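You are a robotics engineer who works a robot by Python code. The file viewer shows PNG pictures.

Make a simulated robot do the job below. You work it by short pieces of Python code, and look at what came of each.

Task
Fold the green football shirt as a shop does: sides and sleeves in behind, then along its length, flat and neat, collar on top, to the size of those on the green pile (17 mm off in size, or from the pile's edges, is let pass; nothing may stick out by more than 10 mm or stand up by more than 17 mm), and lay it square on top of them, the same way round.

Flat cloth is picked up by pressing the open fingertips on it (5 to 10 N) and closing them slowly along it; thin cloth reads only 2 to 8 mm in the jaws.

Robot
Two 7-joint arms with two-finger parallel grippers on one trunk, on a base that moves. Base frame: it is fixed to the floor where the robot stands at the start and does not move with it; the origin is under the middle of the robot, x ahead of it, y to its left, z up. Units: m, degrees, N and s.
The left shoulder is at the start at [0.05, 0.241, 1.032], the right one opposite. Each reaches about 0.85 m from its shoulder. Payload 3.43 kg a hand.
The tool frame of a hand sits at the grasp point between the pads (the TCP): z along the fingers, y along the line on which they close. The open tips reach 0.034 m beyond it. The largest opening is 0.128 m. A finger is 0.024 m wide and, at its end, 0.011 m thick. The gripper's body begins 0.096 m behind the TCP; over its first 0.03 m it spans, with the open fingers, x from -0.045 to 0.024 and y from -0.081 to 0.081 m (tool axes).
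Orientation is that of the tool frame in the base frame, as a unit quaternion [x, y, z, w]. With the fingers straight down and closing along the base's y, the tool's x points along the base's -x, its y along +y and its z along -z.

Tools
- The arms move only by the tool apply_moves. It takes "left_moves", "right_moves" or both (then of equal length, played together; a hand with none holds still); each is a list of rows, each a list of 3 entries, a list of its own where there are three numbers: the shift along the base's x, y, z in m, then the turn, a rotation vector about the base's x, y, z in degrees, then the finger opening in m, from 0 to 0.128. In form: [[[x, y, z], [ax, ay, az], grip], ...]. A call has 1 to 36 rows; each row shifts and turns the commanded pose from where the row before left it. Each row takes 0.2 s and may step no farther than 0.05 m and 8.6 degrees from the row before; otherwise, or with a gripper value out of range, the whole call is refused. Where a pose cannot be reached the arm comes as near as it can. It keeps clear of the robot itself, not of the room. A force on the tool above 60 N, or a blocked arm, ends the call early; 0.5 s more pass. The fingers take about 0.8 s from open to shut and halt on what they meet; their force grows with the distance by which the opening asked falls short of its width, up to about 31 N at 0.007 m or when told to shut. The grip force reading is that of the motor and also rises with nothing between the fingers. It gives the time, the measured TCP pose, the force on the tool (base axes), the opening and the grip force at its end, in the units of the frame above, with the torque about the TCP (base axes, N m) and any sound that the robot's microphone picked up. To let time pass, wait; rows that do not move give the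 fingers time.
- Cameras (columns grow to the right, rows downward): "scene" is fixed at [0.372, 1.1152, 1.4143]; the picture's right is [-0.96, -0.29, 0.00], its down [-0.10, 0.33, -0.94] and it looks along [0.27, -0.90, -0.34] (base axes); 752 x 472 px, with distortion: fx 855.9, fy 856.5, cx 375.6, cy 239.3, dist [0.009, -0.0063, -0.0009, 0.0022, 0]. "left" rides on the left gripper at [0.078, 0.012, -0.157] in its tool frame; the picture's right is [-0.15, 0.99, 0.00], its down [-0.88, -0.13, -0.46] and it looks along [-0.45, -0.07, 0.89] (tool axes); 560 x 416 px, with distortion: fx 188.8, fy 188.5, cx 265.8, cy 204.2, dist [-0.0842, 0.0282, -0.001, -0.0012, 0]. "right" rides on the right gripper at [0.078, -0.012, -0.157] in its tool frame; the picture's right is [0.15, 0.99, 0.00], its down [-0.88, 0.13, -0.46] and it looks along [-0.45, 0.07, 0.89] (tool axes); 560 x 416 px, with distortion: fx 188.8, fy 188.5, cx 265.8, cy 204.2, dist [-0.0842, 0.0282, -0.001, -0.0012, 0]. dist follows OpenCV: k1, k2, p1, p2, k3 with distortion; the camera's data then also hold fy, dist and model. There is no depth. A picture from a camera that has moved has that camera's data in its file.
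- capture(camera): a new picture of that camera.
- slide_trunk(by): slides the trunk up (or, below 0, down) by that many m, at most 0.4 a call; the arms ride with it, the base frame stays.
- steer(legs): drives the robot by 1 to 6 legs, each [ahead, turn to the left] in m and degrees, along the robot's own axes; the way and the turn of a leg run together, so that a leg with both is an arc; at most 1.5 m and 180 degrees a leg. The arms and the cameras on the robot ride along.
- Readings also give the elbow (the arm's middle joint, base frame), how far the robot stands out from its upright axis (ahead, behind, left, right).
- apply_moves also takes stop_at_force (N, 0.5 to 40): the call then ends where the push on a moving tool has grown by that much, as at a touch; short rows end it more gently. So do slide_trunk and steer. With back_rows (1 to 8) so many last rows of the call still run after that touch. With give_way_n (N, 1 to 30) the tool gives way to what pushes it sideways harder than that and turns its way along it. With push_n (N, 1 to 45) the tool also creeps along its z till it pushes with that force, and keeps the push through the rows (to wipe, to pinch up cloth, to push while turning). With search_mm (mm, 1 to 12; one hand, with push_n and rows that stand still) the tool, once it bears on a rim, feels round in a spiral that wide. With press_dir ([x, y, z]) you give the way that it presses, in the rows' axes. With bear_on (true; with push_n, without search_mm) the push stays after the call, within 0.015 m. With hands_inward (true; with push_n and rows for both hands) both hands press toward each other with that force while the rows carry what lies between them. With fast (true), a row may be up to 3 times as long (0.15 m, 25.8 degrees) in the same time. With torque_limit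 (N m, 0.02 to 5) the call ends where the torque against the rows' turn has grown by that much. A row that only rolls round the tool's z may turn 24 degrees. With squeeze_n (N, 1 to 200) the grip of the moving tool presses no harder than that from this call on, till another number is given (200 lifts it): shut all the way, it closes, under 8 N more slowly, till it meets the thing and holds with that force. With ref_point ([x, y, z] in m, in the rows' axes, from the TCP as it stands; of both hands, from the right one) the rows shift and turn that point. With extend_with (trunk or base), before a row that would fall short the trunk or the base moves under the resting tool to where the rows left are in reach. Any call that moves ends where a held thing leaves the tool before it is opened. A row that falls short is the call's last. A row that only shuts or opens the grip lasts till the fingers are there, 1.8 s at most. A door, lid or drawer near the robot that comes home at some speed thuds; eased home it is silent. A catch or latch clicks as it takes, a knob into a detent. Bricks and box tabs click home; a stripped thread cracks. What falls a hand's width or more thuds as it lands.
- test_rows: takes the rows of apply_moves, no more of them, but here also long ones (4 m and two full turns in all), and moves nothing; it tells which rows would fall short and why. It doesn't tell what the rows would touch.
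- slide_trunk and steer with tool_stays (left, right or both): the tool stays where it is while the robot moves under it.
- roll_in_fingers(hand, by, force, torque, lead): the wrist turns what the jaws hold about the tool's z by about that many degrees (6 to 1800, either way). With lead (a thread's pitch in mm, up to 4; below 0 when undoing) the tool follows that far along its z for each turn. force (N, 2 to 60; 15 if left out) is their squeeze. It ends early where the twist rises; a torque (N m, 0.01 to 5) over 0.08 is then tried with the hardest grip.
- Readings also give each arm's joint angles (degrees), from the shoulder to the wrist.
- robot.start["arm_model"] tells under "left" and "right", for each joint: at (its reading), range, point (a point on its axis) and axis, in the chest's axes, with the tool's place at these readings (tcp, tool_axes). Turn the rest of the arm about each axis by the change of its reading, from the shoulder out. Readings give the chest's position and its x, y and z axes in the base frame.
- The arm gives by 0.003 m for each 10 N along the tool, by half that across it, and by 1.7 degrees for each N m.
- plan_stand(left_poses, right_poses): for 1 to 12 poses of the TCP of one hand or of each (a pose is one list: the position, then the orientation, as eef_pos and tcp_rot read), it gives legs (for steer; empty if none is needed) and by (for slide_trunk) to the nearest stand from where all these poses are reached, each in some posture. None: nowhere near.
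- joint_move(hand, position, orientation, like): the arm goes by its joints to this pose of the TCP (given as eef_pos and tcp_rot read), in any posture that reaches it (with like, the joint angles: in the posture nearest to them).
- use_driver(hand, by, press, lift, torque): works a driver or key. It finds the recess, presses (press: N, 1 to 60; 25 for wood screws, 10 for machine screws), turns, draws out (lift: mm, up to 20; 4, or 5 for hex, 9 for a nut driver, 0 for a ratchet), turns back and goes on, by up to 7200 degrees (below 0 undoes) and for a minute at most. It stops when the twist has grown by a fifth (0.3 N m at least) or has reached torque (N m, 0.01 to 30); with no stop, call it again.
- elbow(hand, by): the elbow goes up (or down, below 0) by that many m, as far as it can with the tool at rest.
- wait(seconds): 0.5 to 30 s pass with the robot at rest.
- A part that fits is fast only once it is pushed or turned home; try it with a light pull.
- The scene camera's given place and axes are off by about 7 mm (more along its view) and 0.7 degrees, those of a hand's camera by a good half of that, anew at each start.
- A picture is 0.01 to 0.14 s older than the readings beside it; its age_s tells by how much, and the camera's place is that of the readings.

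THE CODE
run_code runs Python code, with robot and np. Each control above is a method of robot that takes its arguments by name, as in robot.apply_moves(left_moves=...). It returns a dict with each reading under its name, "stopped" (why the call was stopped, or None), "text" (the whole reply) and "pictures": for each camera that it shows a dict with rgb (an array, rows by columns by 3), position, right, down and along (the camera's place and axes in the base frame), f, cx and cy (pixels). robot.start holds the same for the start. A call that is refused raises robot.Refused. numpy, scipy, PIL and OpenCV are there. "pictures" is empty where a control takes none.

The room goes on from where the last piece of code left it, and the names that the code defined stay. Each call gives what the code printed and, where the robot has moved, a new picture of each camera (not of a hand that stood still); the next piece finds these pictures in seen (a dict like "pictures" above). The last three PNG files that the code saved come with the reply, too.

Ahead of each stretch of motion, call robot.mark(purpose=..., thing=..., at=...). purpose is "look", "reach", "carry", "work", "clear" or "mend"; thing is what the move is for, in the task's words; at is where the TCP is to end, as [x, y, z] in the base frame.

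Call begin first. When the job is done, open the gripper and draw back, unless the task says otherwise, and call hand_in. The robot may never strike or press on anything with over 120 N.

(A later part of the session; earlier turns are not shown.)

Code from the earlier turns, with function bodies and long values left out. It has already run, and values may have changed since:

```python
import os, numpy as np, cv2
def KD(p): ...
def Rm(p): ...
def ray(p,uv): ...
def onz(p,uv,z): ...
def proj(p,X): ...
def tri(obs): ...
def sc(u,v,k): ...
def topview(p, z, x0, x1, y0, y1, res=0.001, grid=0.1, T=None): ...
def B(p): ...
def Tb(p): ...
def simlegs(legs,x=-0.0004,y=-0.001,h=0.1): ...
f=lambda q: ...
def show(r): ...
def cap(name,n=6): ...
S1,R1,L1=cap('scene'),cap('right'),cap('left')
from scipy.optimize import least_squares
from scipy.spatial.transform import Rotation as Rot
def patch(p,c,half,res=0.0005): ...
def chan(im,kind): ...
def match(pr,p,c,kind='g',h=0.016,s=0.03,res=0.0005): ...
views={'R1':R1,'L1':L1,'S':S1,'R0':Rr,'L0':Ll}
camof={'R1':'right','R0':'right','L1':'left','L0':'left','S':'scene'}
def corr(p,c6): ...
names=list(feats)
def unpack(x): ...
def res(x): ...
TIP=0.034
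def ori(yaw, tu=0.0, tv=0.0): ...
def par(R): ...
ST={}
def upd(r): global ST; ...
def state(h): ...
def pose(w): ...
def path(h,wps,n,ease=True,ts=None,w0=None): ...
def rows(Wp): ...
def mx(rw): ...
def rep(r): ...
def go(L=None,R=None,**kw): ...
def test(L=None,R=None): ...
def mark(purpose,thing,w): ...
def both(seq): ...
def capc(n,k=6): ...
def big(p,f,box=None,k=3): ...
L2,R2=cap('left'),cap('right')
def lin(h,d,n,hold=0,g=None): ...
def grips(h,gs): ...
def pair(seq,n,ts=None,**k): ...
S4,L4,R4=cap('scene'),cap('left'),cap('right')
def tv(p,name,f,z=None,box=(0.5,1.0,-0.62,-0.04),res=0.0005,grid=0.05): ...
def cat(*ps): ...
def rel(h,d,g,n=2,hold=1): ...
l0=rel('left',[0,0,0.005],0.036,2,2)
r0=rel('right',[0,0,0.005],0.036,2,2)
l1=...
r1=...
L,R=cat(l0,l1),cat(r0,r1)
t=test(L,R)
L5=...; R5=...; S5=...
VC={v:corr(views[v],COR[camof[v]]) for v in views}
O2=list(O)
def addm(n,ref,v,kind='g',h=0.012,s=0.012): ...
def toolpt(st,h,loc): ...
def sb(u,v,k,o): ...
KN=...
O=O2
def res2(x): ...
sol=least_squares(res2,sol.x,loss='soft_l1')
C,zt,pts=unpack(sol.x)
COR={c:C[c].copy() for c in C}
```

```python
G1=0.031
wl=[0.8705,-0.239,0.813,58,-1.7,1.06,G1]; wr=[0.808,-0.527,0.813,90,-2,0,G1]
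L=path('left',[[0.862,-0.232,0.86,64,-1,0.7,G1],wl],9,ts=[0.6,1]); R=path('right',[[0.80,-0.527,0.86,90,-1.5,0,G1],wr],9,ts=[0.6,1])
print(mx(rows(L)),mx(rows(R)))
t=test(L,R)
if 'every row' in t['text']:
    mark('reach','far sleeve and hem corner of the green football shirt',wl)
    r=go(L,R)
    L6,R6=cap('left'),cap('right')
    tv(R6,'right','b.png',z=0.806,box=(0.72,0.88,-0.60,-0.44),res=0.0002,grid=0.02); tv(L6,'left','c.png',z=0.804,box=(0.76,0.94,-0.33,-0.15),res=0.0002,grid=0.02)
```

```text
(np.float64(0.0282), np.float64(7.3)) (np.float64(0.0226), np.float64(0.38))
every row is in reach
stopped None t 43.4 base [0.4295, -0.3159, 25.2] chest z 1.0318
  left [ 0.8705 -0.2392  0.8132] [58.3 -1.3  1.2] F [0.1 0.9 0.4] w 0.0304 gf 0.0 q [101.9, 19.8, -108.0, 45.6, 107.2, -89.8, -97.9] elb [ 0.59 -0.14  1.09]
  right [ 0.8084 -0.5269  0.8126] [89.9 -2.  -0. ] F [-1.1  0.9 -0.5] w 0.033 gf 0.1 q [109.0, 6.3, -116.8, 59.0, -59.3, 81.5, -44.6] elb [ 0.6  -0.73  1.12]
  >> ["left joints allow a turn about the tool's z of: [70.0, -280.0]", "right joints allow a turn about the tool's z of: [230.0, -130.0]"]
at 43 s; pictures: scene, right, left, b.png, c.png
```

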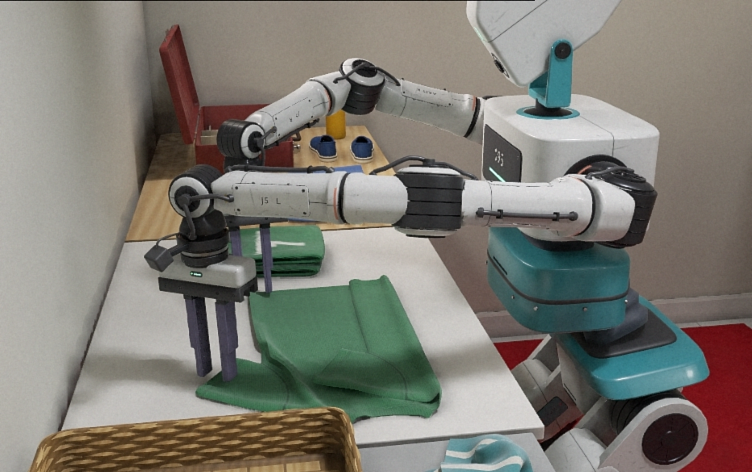

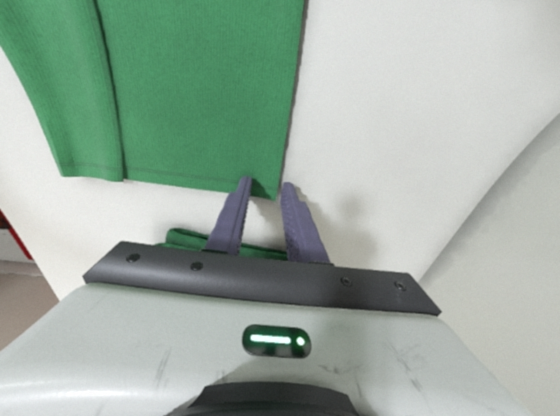

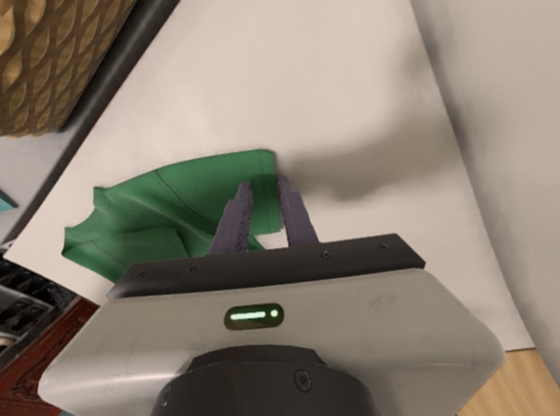

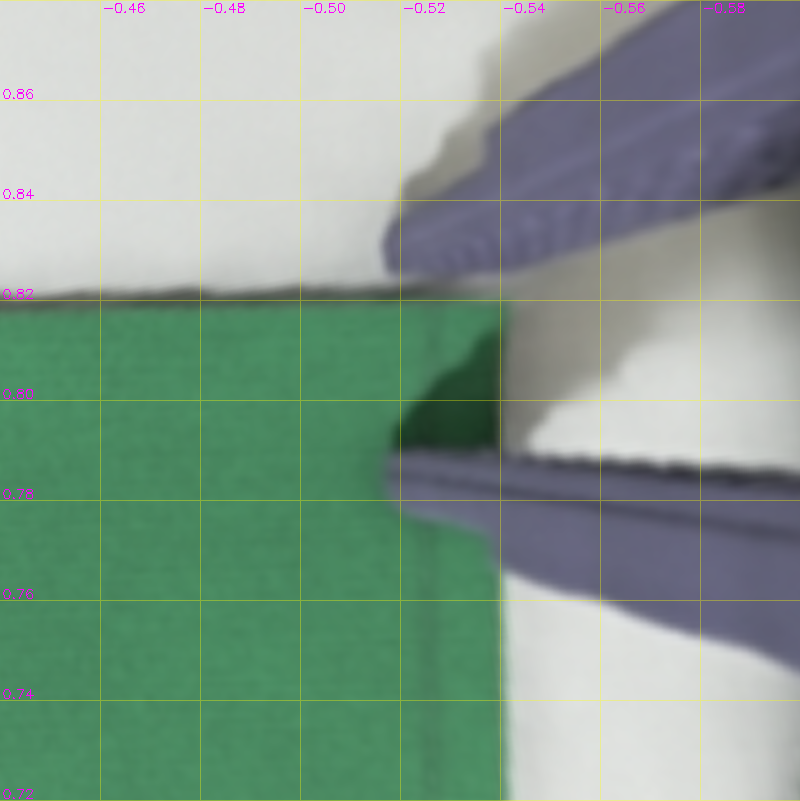

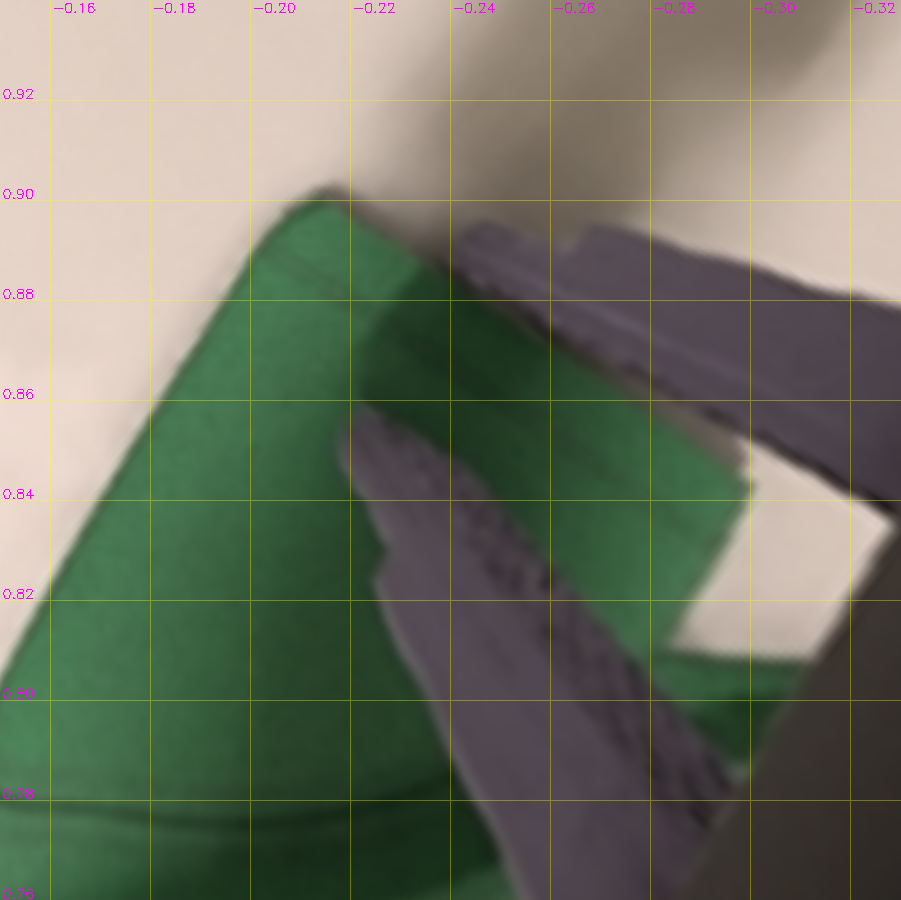

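```python
mark('reach','far sleeve and hem corner of the green football shirt',[0.872,-0.24,0.802,58,-1.7,1,G1])
r=go(lin('left',[0.0013,-0.0008,-0.007],2,4),lin('right',[0,0,-0.007],2,4),push_n=7)
def closing(h,gs,dirv=(0,0,0),wend=0.004):
    w0=state(h); w=w0.copy(); out=[w0]; g0=ST[h+'_gripper_width']
    for g in gs:
        w=w0.copy(); w[6]=g; w[:3]+=np.array(dirv)*max(0,g0-max(g,wend))/2; out.append(w)
    return np.array(out)
gs=[0.026,0.021,0.016,0.012,0.0,0.0]
mark('work','green football shirt',state('left'))
r=go(closing('left',gs),closing('right',gs,(-1,0,0)),push_n=7)
L7,R7=cap('left'),cap('right')
big(L7,'a.png',(150,120,400,280),5); big(R7,'b.png',(150,120,400,280),5); big(cap('scene'),'c.png',(160,260,460,430),5)
```

```text
stopped None t 44.7 base [0.4295, -0.3159, 25.2] chest z 1.0318
  left [ 0.8717 -0.2399  0.8008] [58.3 -1.2  1.2] F [1.  0.6 7.5] w 0.0304 gf 0.0 q [100.4, 19.6, -107.8, 45.3, 106.4, -88.7, -97.9] elb [ 0.6  -0.14  1.08]
  right [ 0.8085 -0.5268  0.8018] [89.9 -2.   0.1] F [-0.   0.9  7.8] w 0.033 gf 0.1 q [107.9, 6.4, -117.1, 59.2, -59.9, 80.4, -44.4] elb [ 0.6  -0.73  1.12]
  >> ["left joints allow a turn about the tool's z of: [70.0, -270.0]", "right joints allow a turn about the tool's z of: [220.0, -130.0]"]
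stopped None t 46.3 base [0.4295, -0.3159, 25.2] chest z 1.0318
  left [ 0.8717 -0.2399  0.8012] [58.3 -1.3  1.4] F [-0.7  2.   7.7] w 0.0034 gf 6.4 q [100.4, 19.5, -107.7, 45.3, 106.2, -88.8, -97.8] elb [ 0.6  -0.14  1.08]
  right [ 0.7944 -0.5271  0.8024] [89.9 -1.5  0.3] F [0.2 1.  5. ] w 0.0034 gf 6.4 q [109.6, 8.7, -117.1, 65.6, -60.5, 78.5, -40.9] elb [ 0.6  -0.74  1.13]
  >> ["left joints allow a turn about the tool's z of: [70.0, -270.0]", "right joints allow a turn about the tool's z of: [220.0, -130.0]"]
at 46 s; pictures: scene, right, left, a.png, b.png, c.png
```

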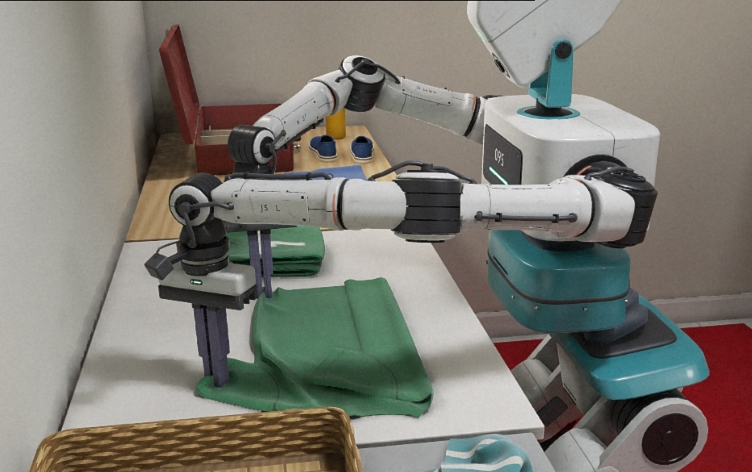

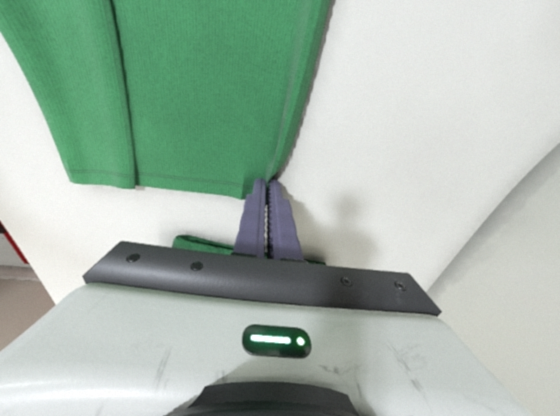

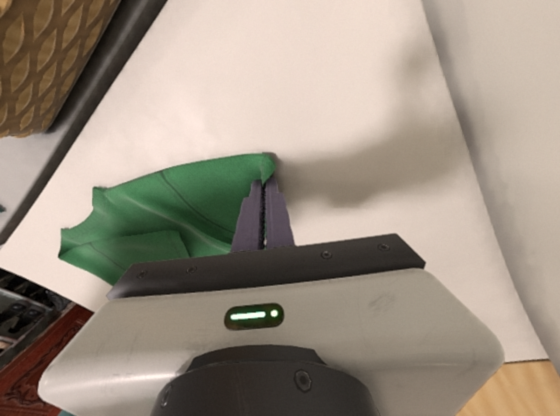

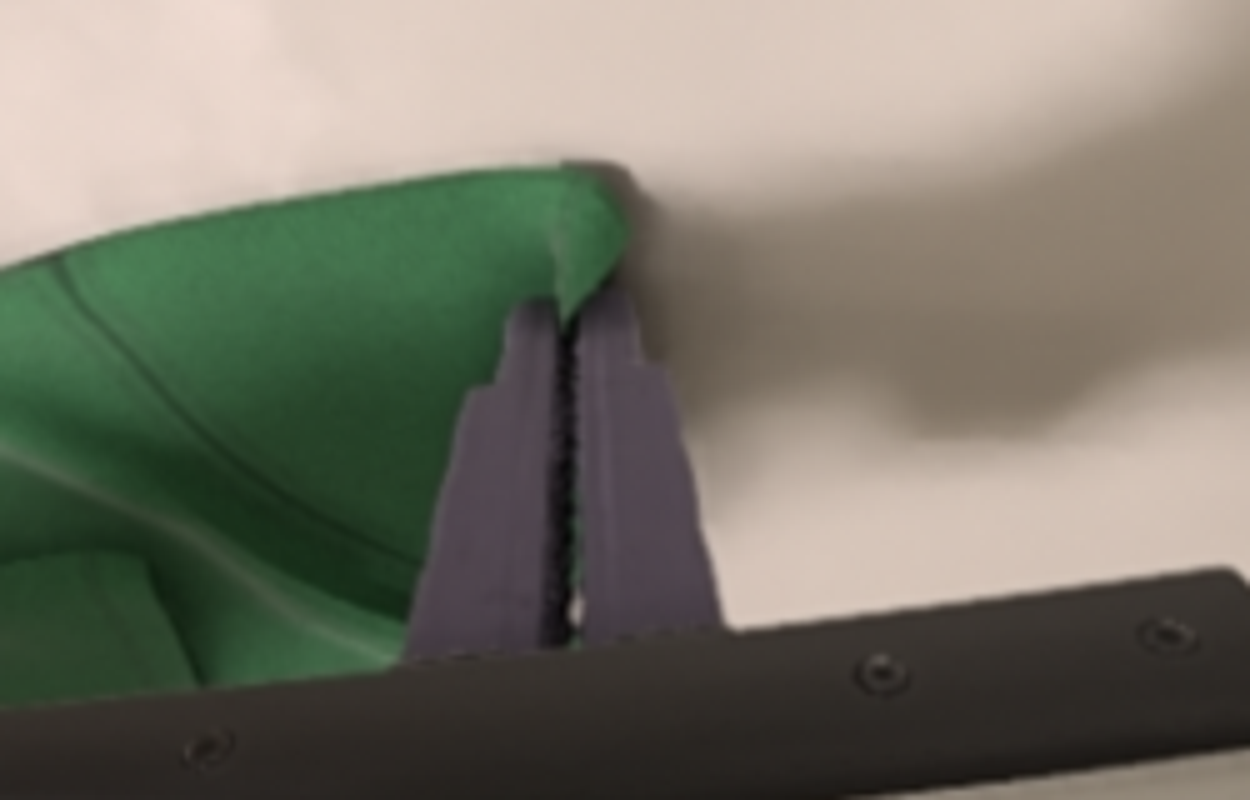

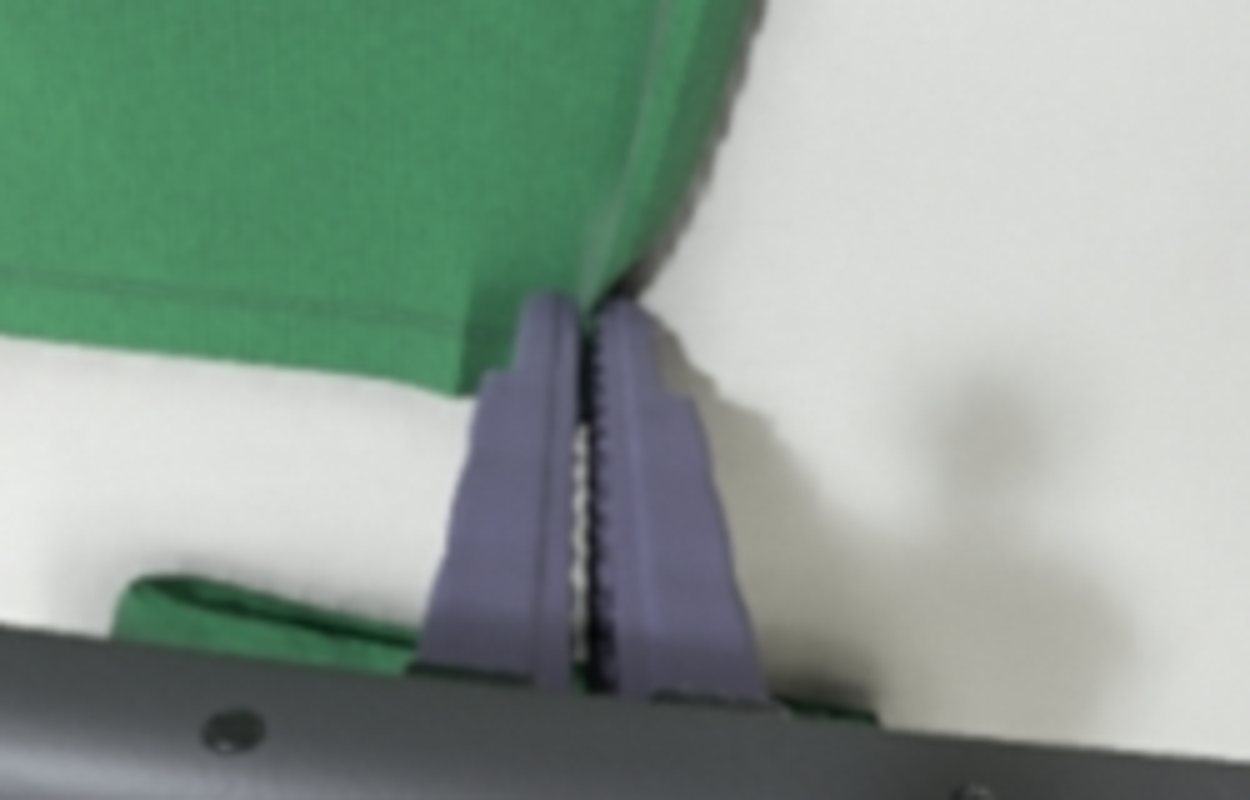

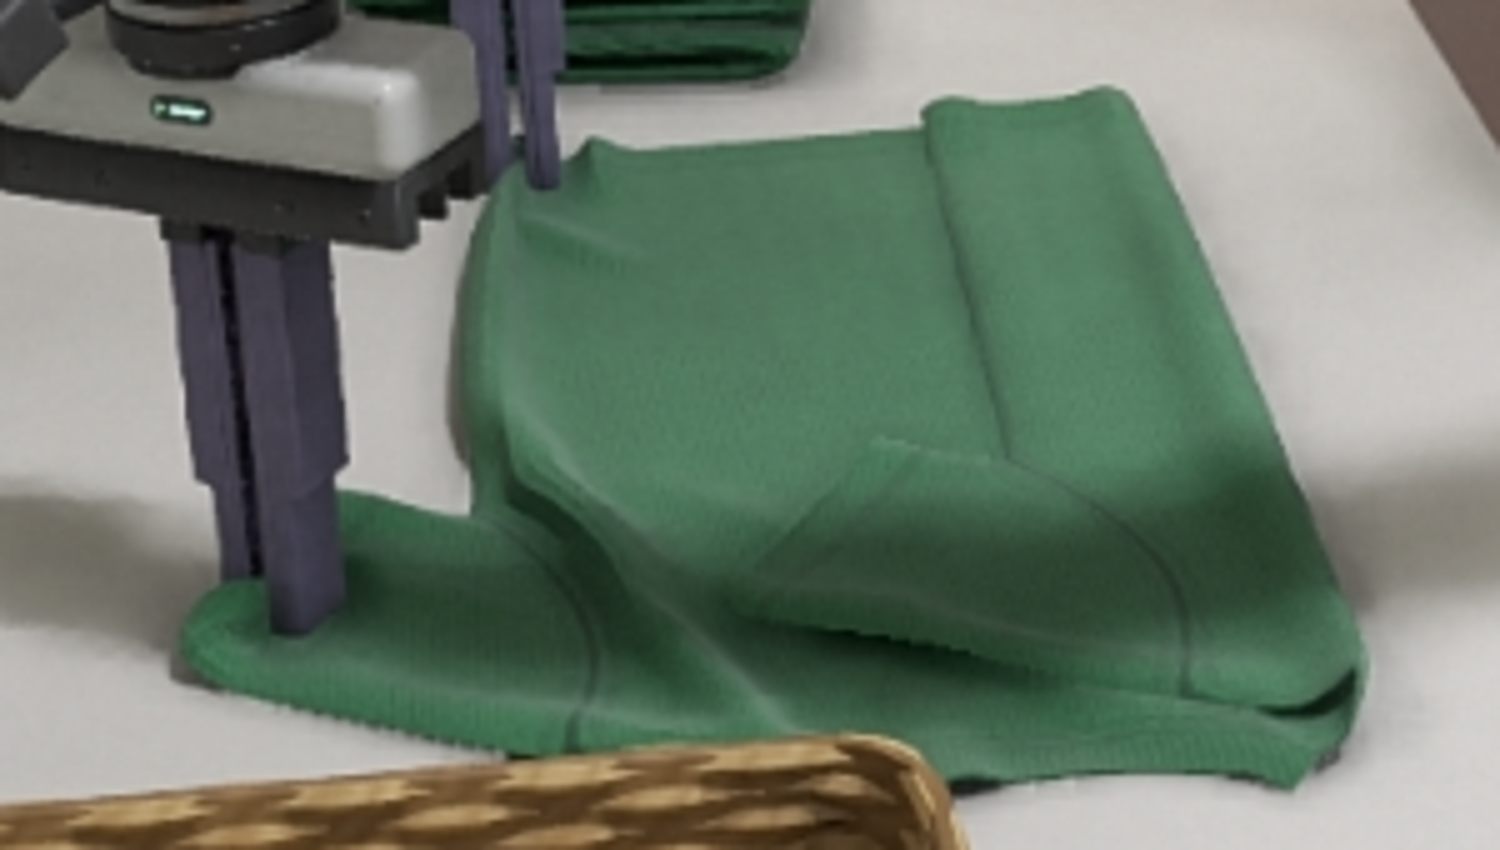

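```python
S7=cap('scene')
tv(S7,'scene','a.png',z=0.805,box=(0.53,0.93,-0.6,-0.06),res=0.0004,grid=0.02)
tv(R7,'right','b.png',z=0.805,box=(0.53,0.87,-0.6,-0.3),res=0.0004,grid=0.02); tv(L7,'left','c.png',z=0.805,box=(0.53,0.93,-0.36,-0.06),res=0.0004,grid=0.02)
```

```text
at 46 s; pictures: a.png, b.png, c.png
```

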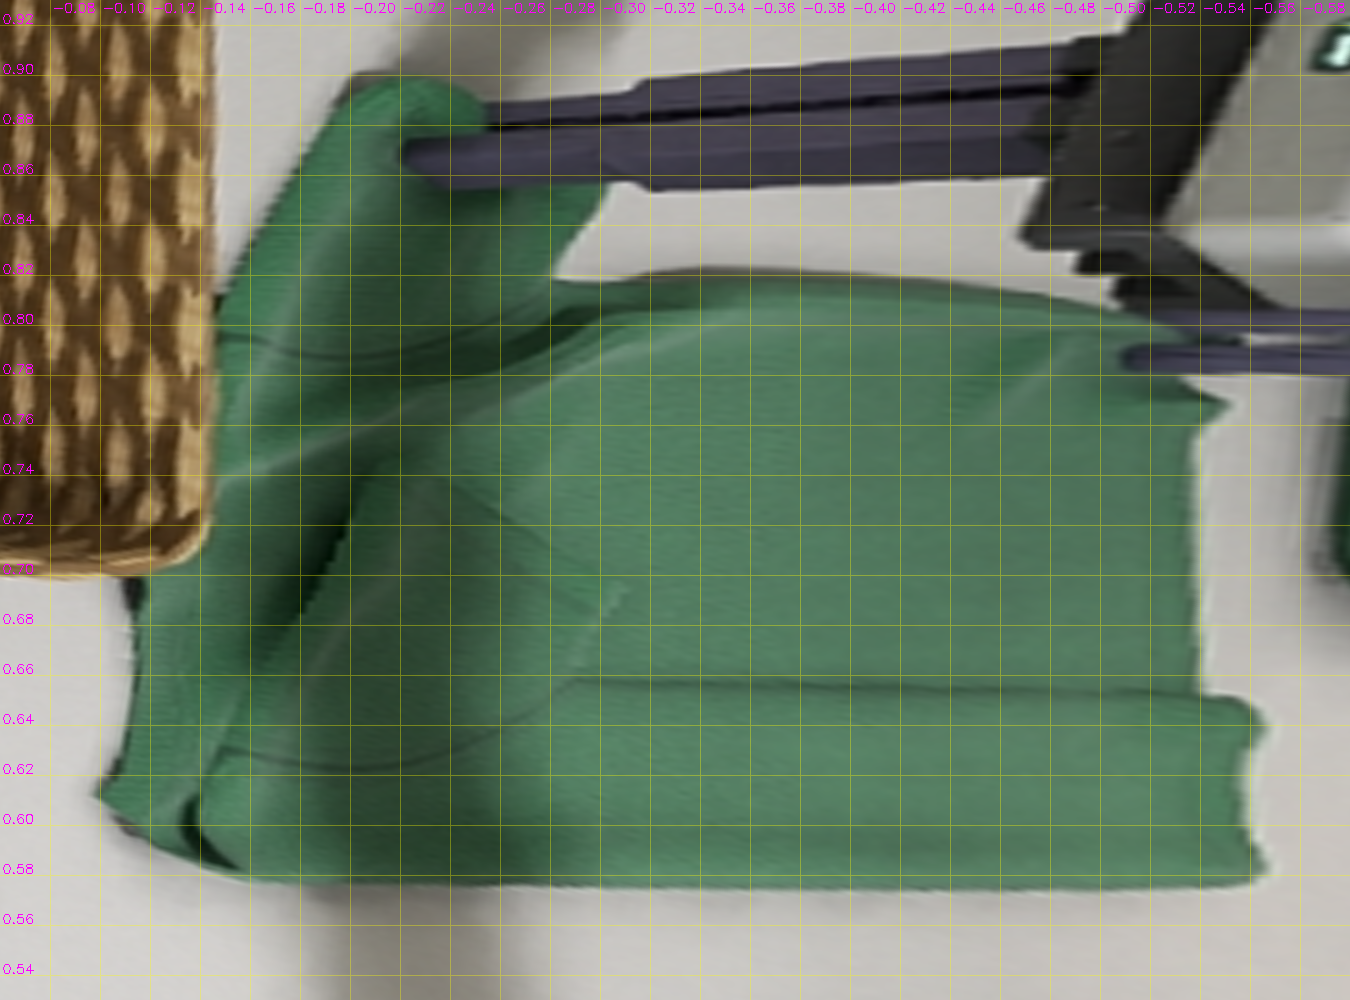

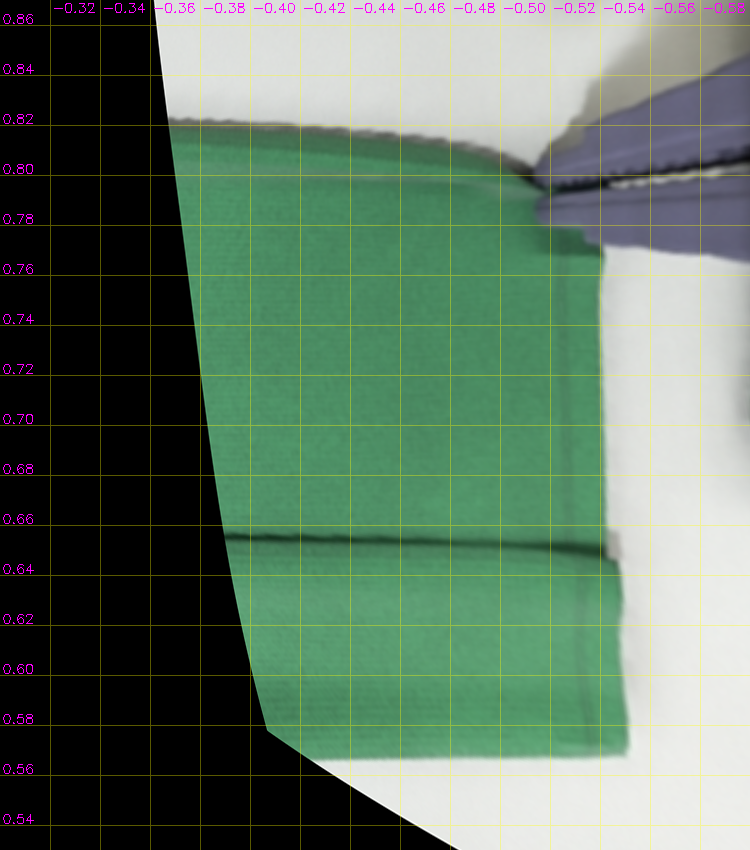

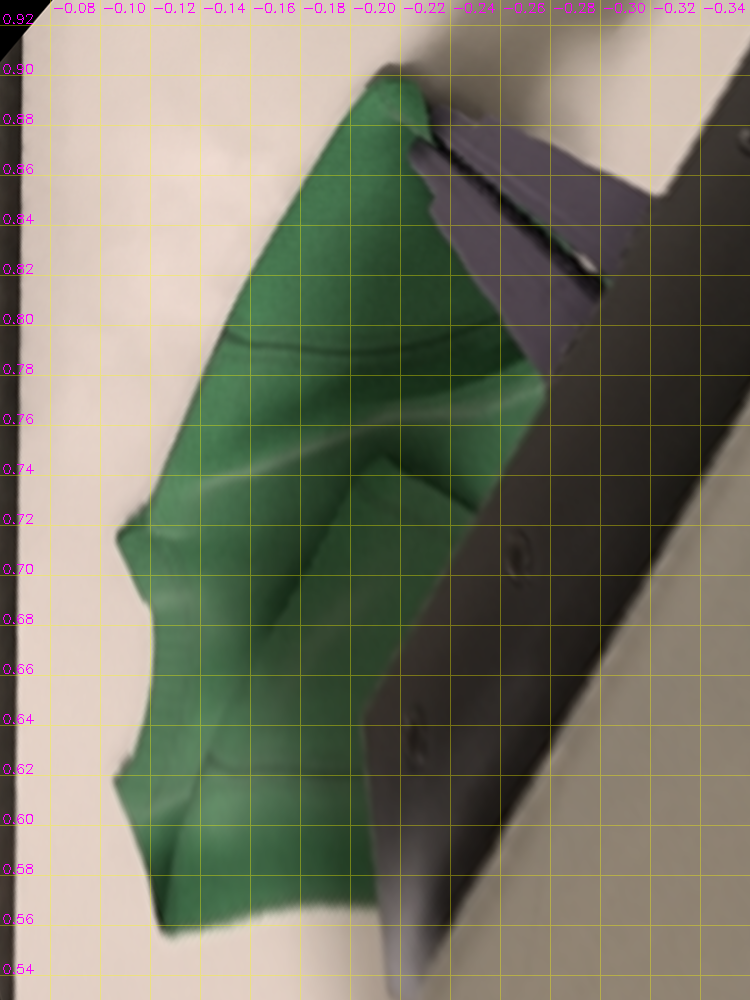

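```python
wl=[[0.866,-0.236,0.866,62,0,8,0],[0.820,-0.233,0.913,73,0,16,0],[0.758,-0.232,0.927,90,6,20,0],[0.700,-0.232,0.908,107,16,19,0],[0.657,-0.232,0.863,118,22,16,0],[0.643,-0.232,0.820,122,24,15,0]]
wr=[[0.796,-0.527,0.827,90,0,0,0],[0.780,-0.527,0.846,90,2,0,0],[0.757,-0.527,0.852,90,10,0,0],[0.736,-0.527,0.846,90,24,0,0],[0.722,-0.527,0.832,90,36,0,0],[0.717,-0.527,0.819,90,42,0,0]]
ts=[1,2,3,4,5,6]
L=path('left',wl,26,ts=ts); R=path('right',wr,26,ts=ts); print(mx(rows(L)),mx(rows(R)))
t=test(L,R)
if 'every row' in t['text']:
    mark('work','green football shirt',wl[-1])
    r=go(L,R)
    S8,L8,R8=cap('scene'),cap('left'),cap('right')
    big(S8,'a.png',(200,240,500,440),5)
    tv(R8,'right','b.png',z=0.808,box=(0.53,0.85,-0.6,-0.3),res=0.0004,grid=0.02); tv(L8,'left','c.png',z=0.808,box=(0.53,0.85,-0.36,-0.06),res=0.0004,grid=0.02)
```

```text
(np.float64(0.0186), np.float64(5.82)) (np.float64(0.0081), np.float64(3.89))
every row is in reach
stopped None t 51.8 base [0.4295, -0.316, 25.2] chest z 1.0318
  left [ 0.6435 -0.2319  0.8162] [121.6  24.   14.5] F [-0.3  1.6  0.5] w 0.0029 gf 4.9 q [124.8, 46.1, -120.4, 140.4, 77.6, -84.1, 33.1] elb [ 0.49 -0.02  1.15]
  right [ 0.7161 -0.5275  0.8157] [89.8 41.5 -0.1] F [-1.3  0.2  2.3] w 0.0031 gf 5.5 q [131.3, 9.0, -128.6, 129.0, -116.8, 61.2, 37.2] elb [ 0.54 -0.74  1.23]
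  >> ["left joints allow a turn about the tool's z of: [210.0, -140.0]", "right joints allow a turn about the tool's z of: [180.0, -140.0]"]
at 52 s; pictures: scene, right, left, a.png, b.png, c.png
```

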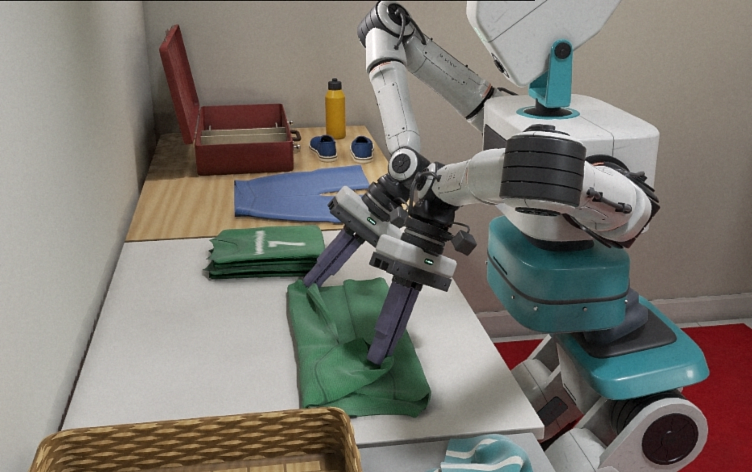

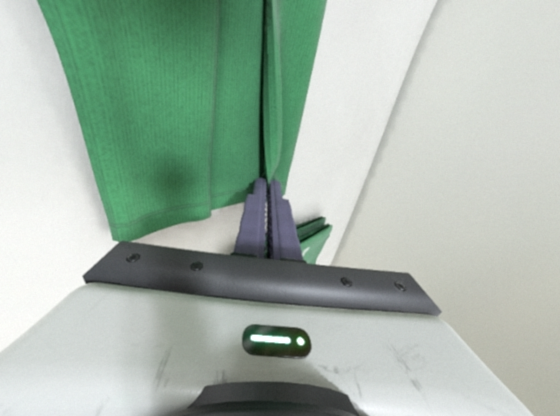

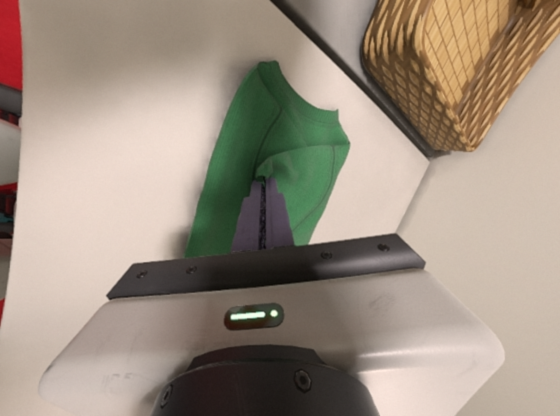

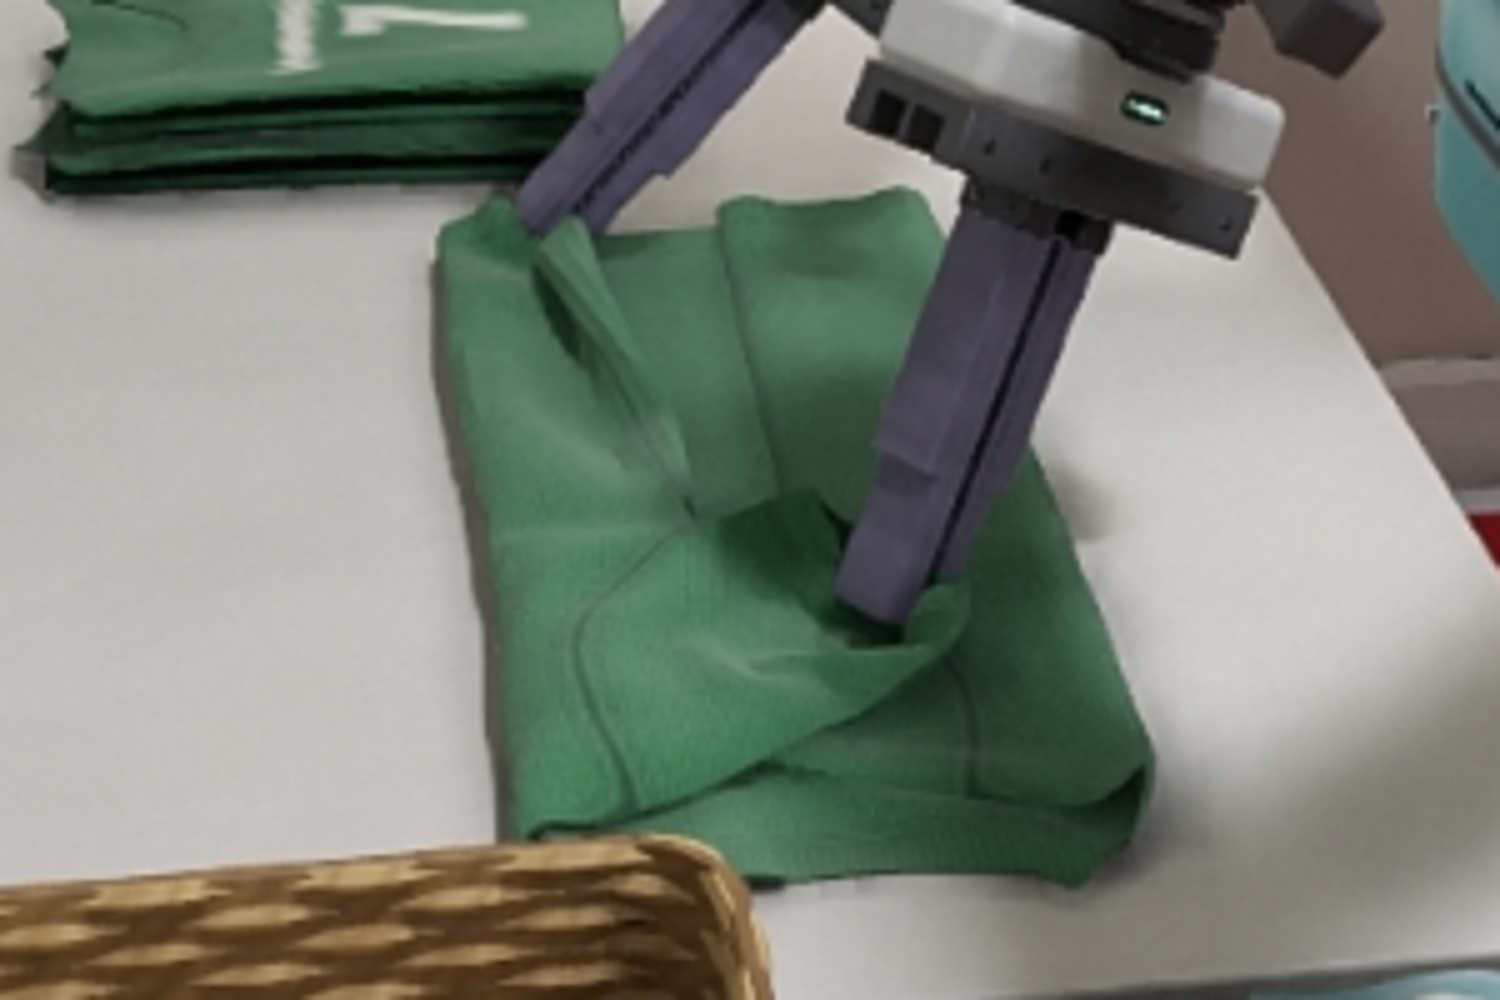

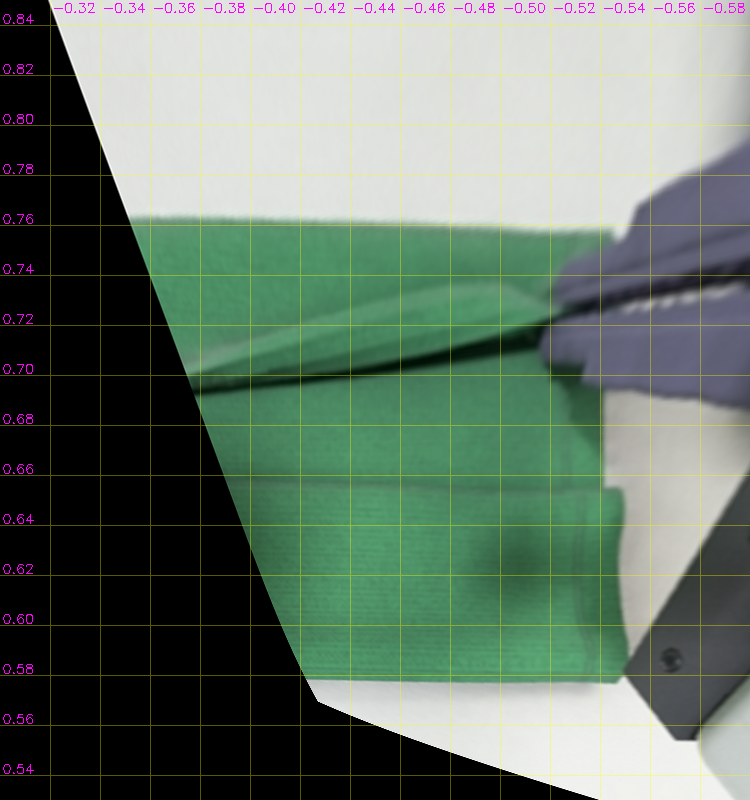

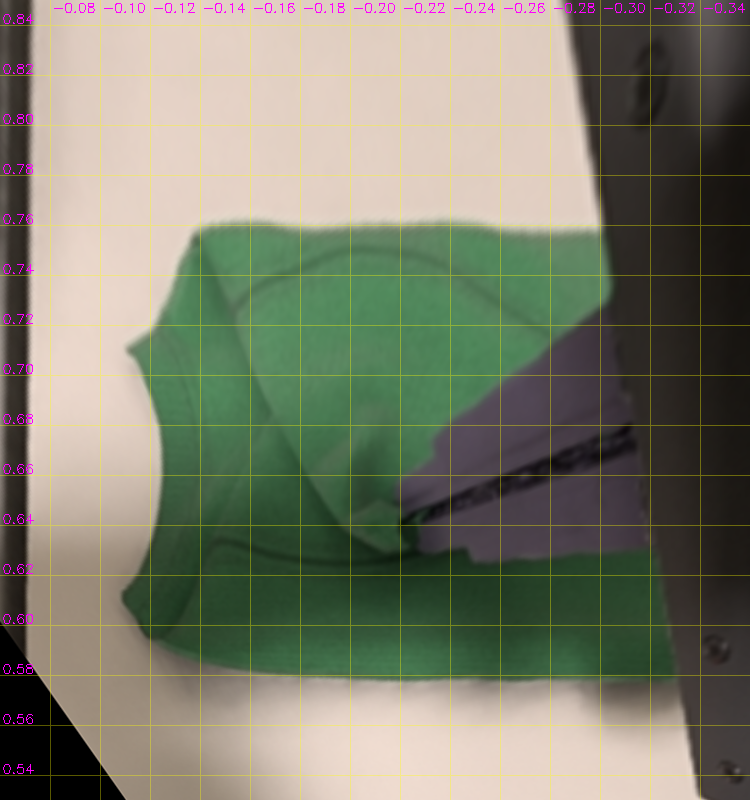

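```python
tv(S8,'scene','a.png',z=0.807,box=(0.53,0.83,-0.6,-0.06),res=0.0004,grid=0.02)
big(L8,'b.png',(170,40,380,260),6); big(R8,'c.png',(60,0,360,260),5)
```

```text
at 52 s; pictures: a.png, b.png, c.png
```

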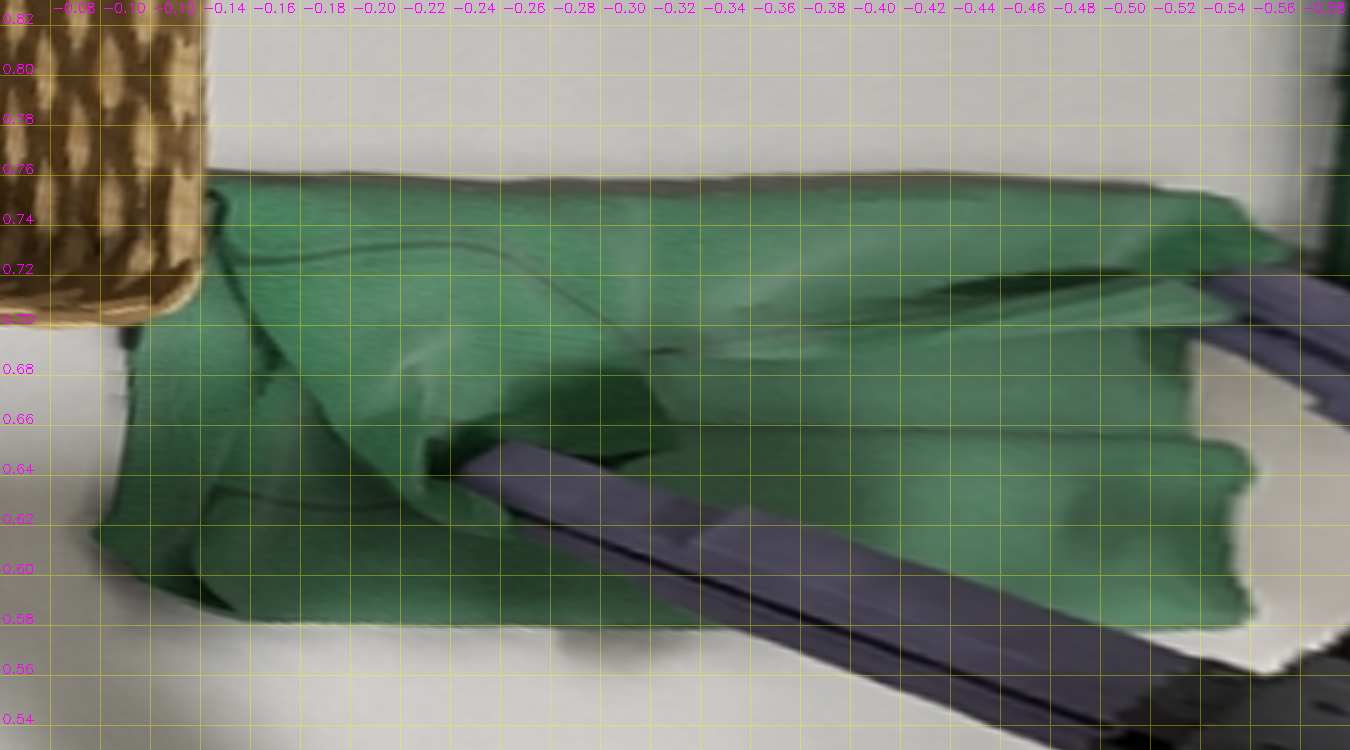

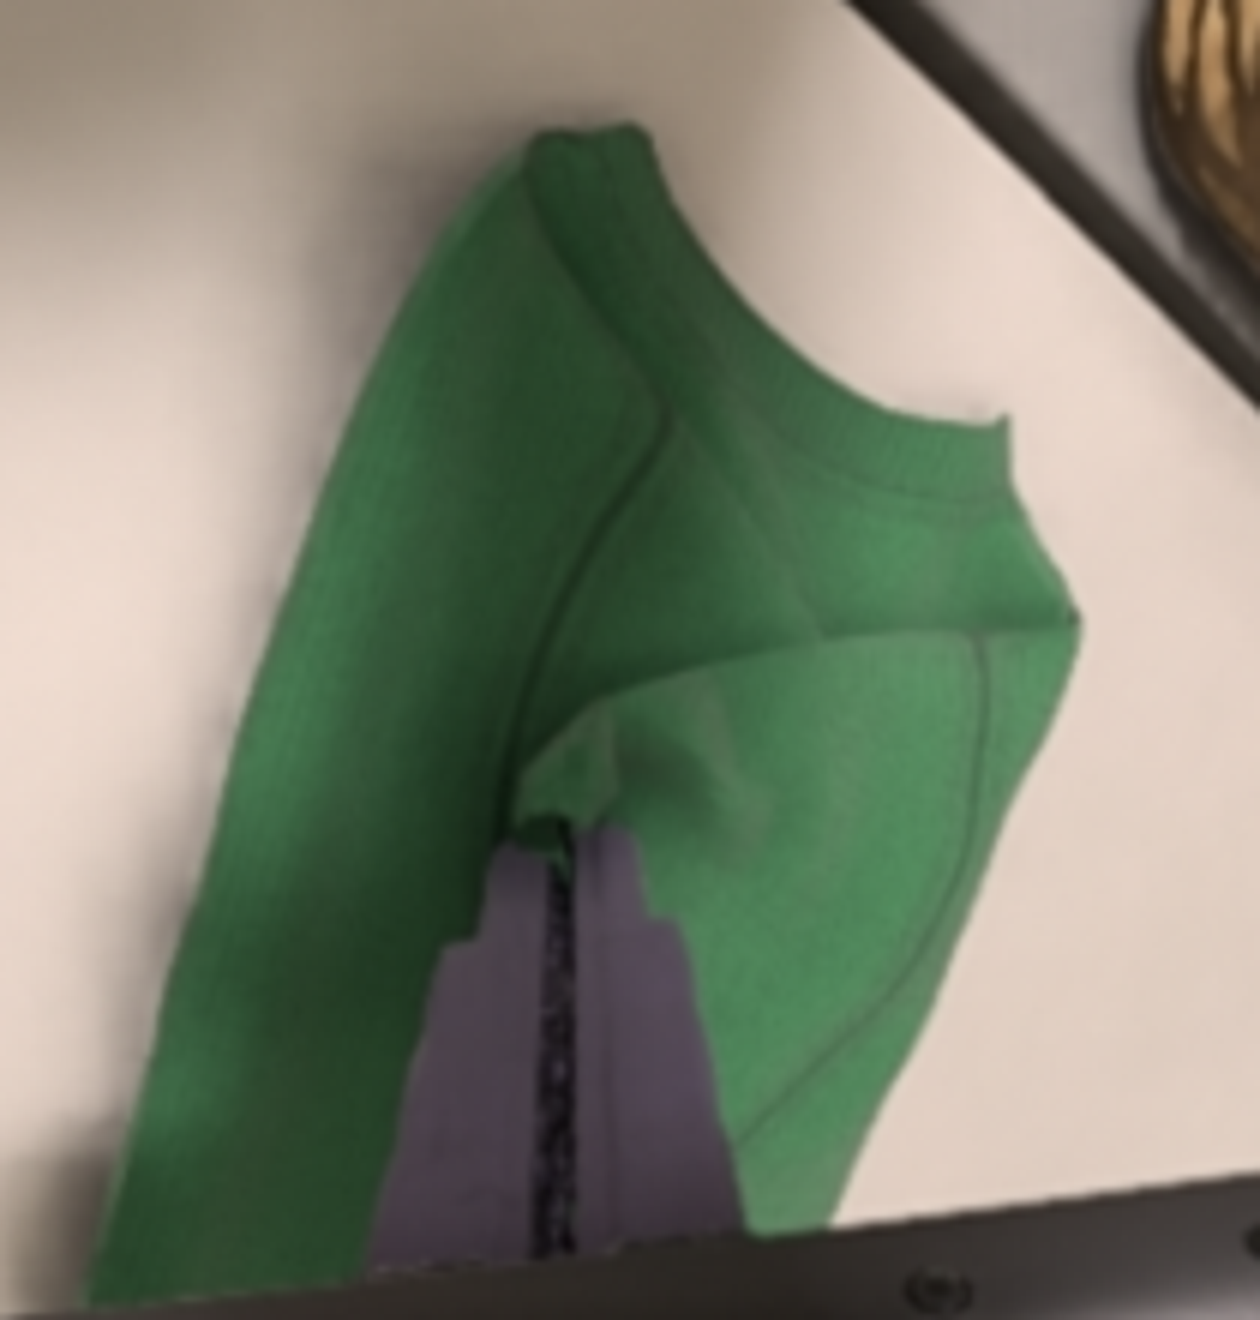

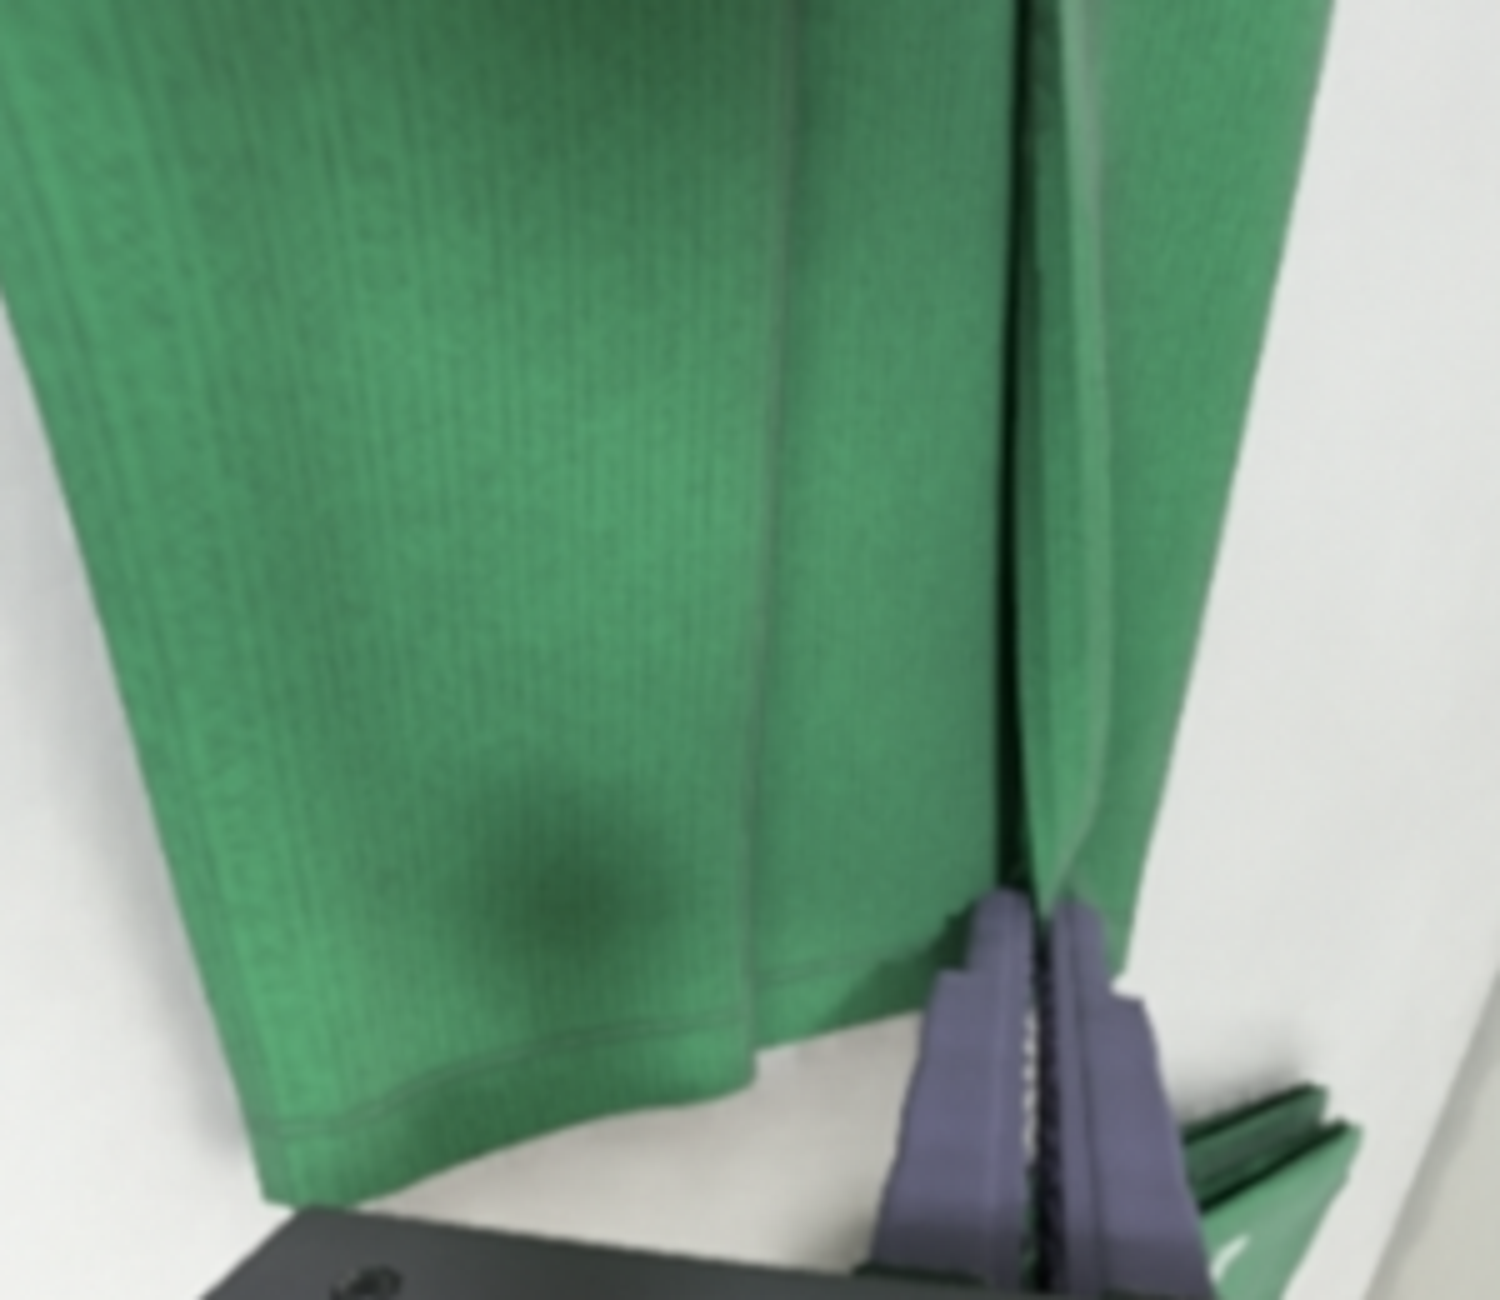

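```python
def ydir(h,toward):
    y=ori(*state(h)[3:6]).as_matrix()[:,1]
    return y if y@np.array(toward)>0 else -y
def opening(h,g,toward,n=3,hold=1,extra=(0,0,0)):
    w0=state(h); out=[w0]; y=ydir(h,toward); g0=ST[h+'_gripper_width']
    for i in range(1,n+1):
        w=w0.copy(); w[6]=g; w[:3]+=(y*(g-g0)/2+np.array(extra))*i/n; out.append(w)
    return np.array(out+[out[-1]]*hold)
L=opening('left',0.026,(1,0,0),extra=(-0.006,-0.004,0.003)); R=opening('right',0.026,(1,0,0),extra=(-0.008,0,0.001))
mark('clear','green football shirt',L[-1])
r=go(L,R)
S9,L9,R9=cap('scene'),cap('left'),cap('right')
big(S9,'a.png',(240,250,460,430),6); big(L9,'b.png',(170,40,380,260),5); big(R9,'c.png',(60,0,360,260),4)
```

```text
stopped None t 52.8 base [0.4295, -0.3159, 25.2] chest z 1.0318
  left [ 0.6461 -0.2307  0.8249] [121.6  24.   14.5] F [-0.3  0.1 -0.7] w 0.026 gf 0.0 q [125.8, 46.7, -119.5, 139.8, 79.3, -84.6, 31.5] elb [ 0.49 -0.01  1.16]
  right [ 0.7165 -0.5272  0.8243] [89.8 41.5 -0.1] F [-1.2 -0.2  1. ] w 0.026 gf 0.0 q [132.5, 9.8, -127.9, 128.9, -115.1, 61.0, 35.5] elb [ 0.54 -0.75  1.23]
  >> ["left joints allow a turn about the tool's z of: [200.0, -140.0]", "right joints allow a turn about the tool's z of: [180.0, -150.0]"]
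at 53 s; pictures: scene, right, left, a.png, b.png, c.png
```

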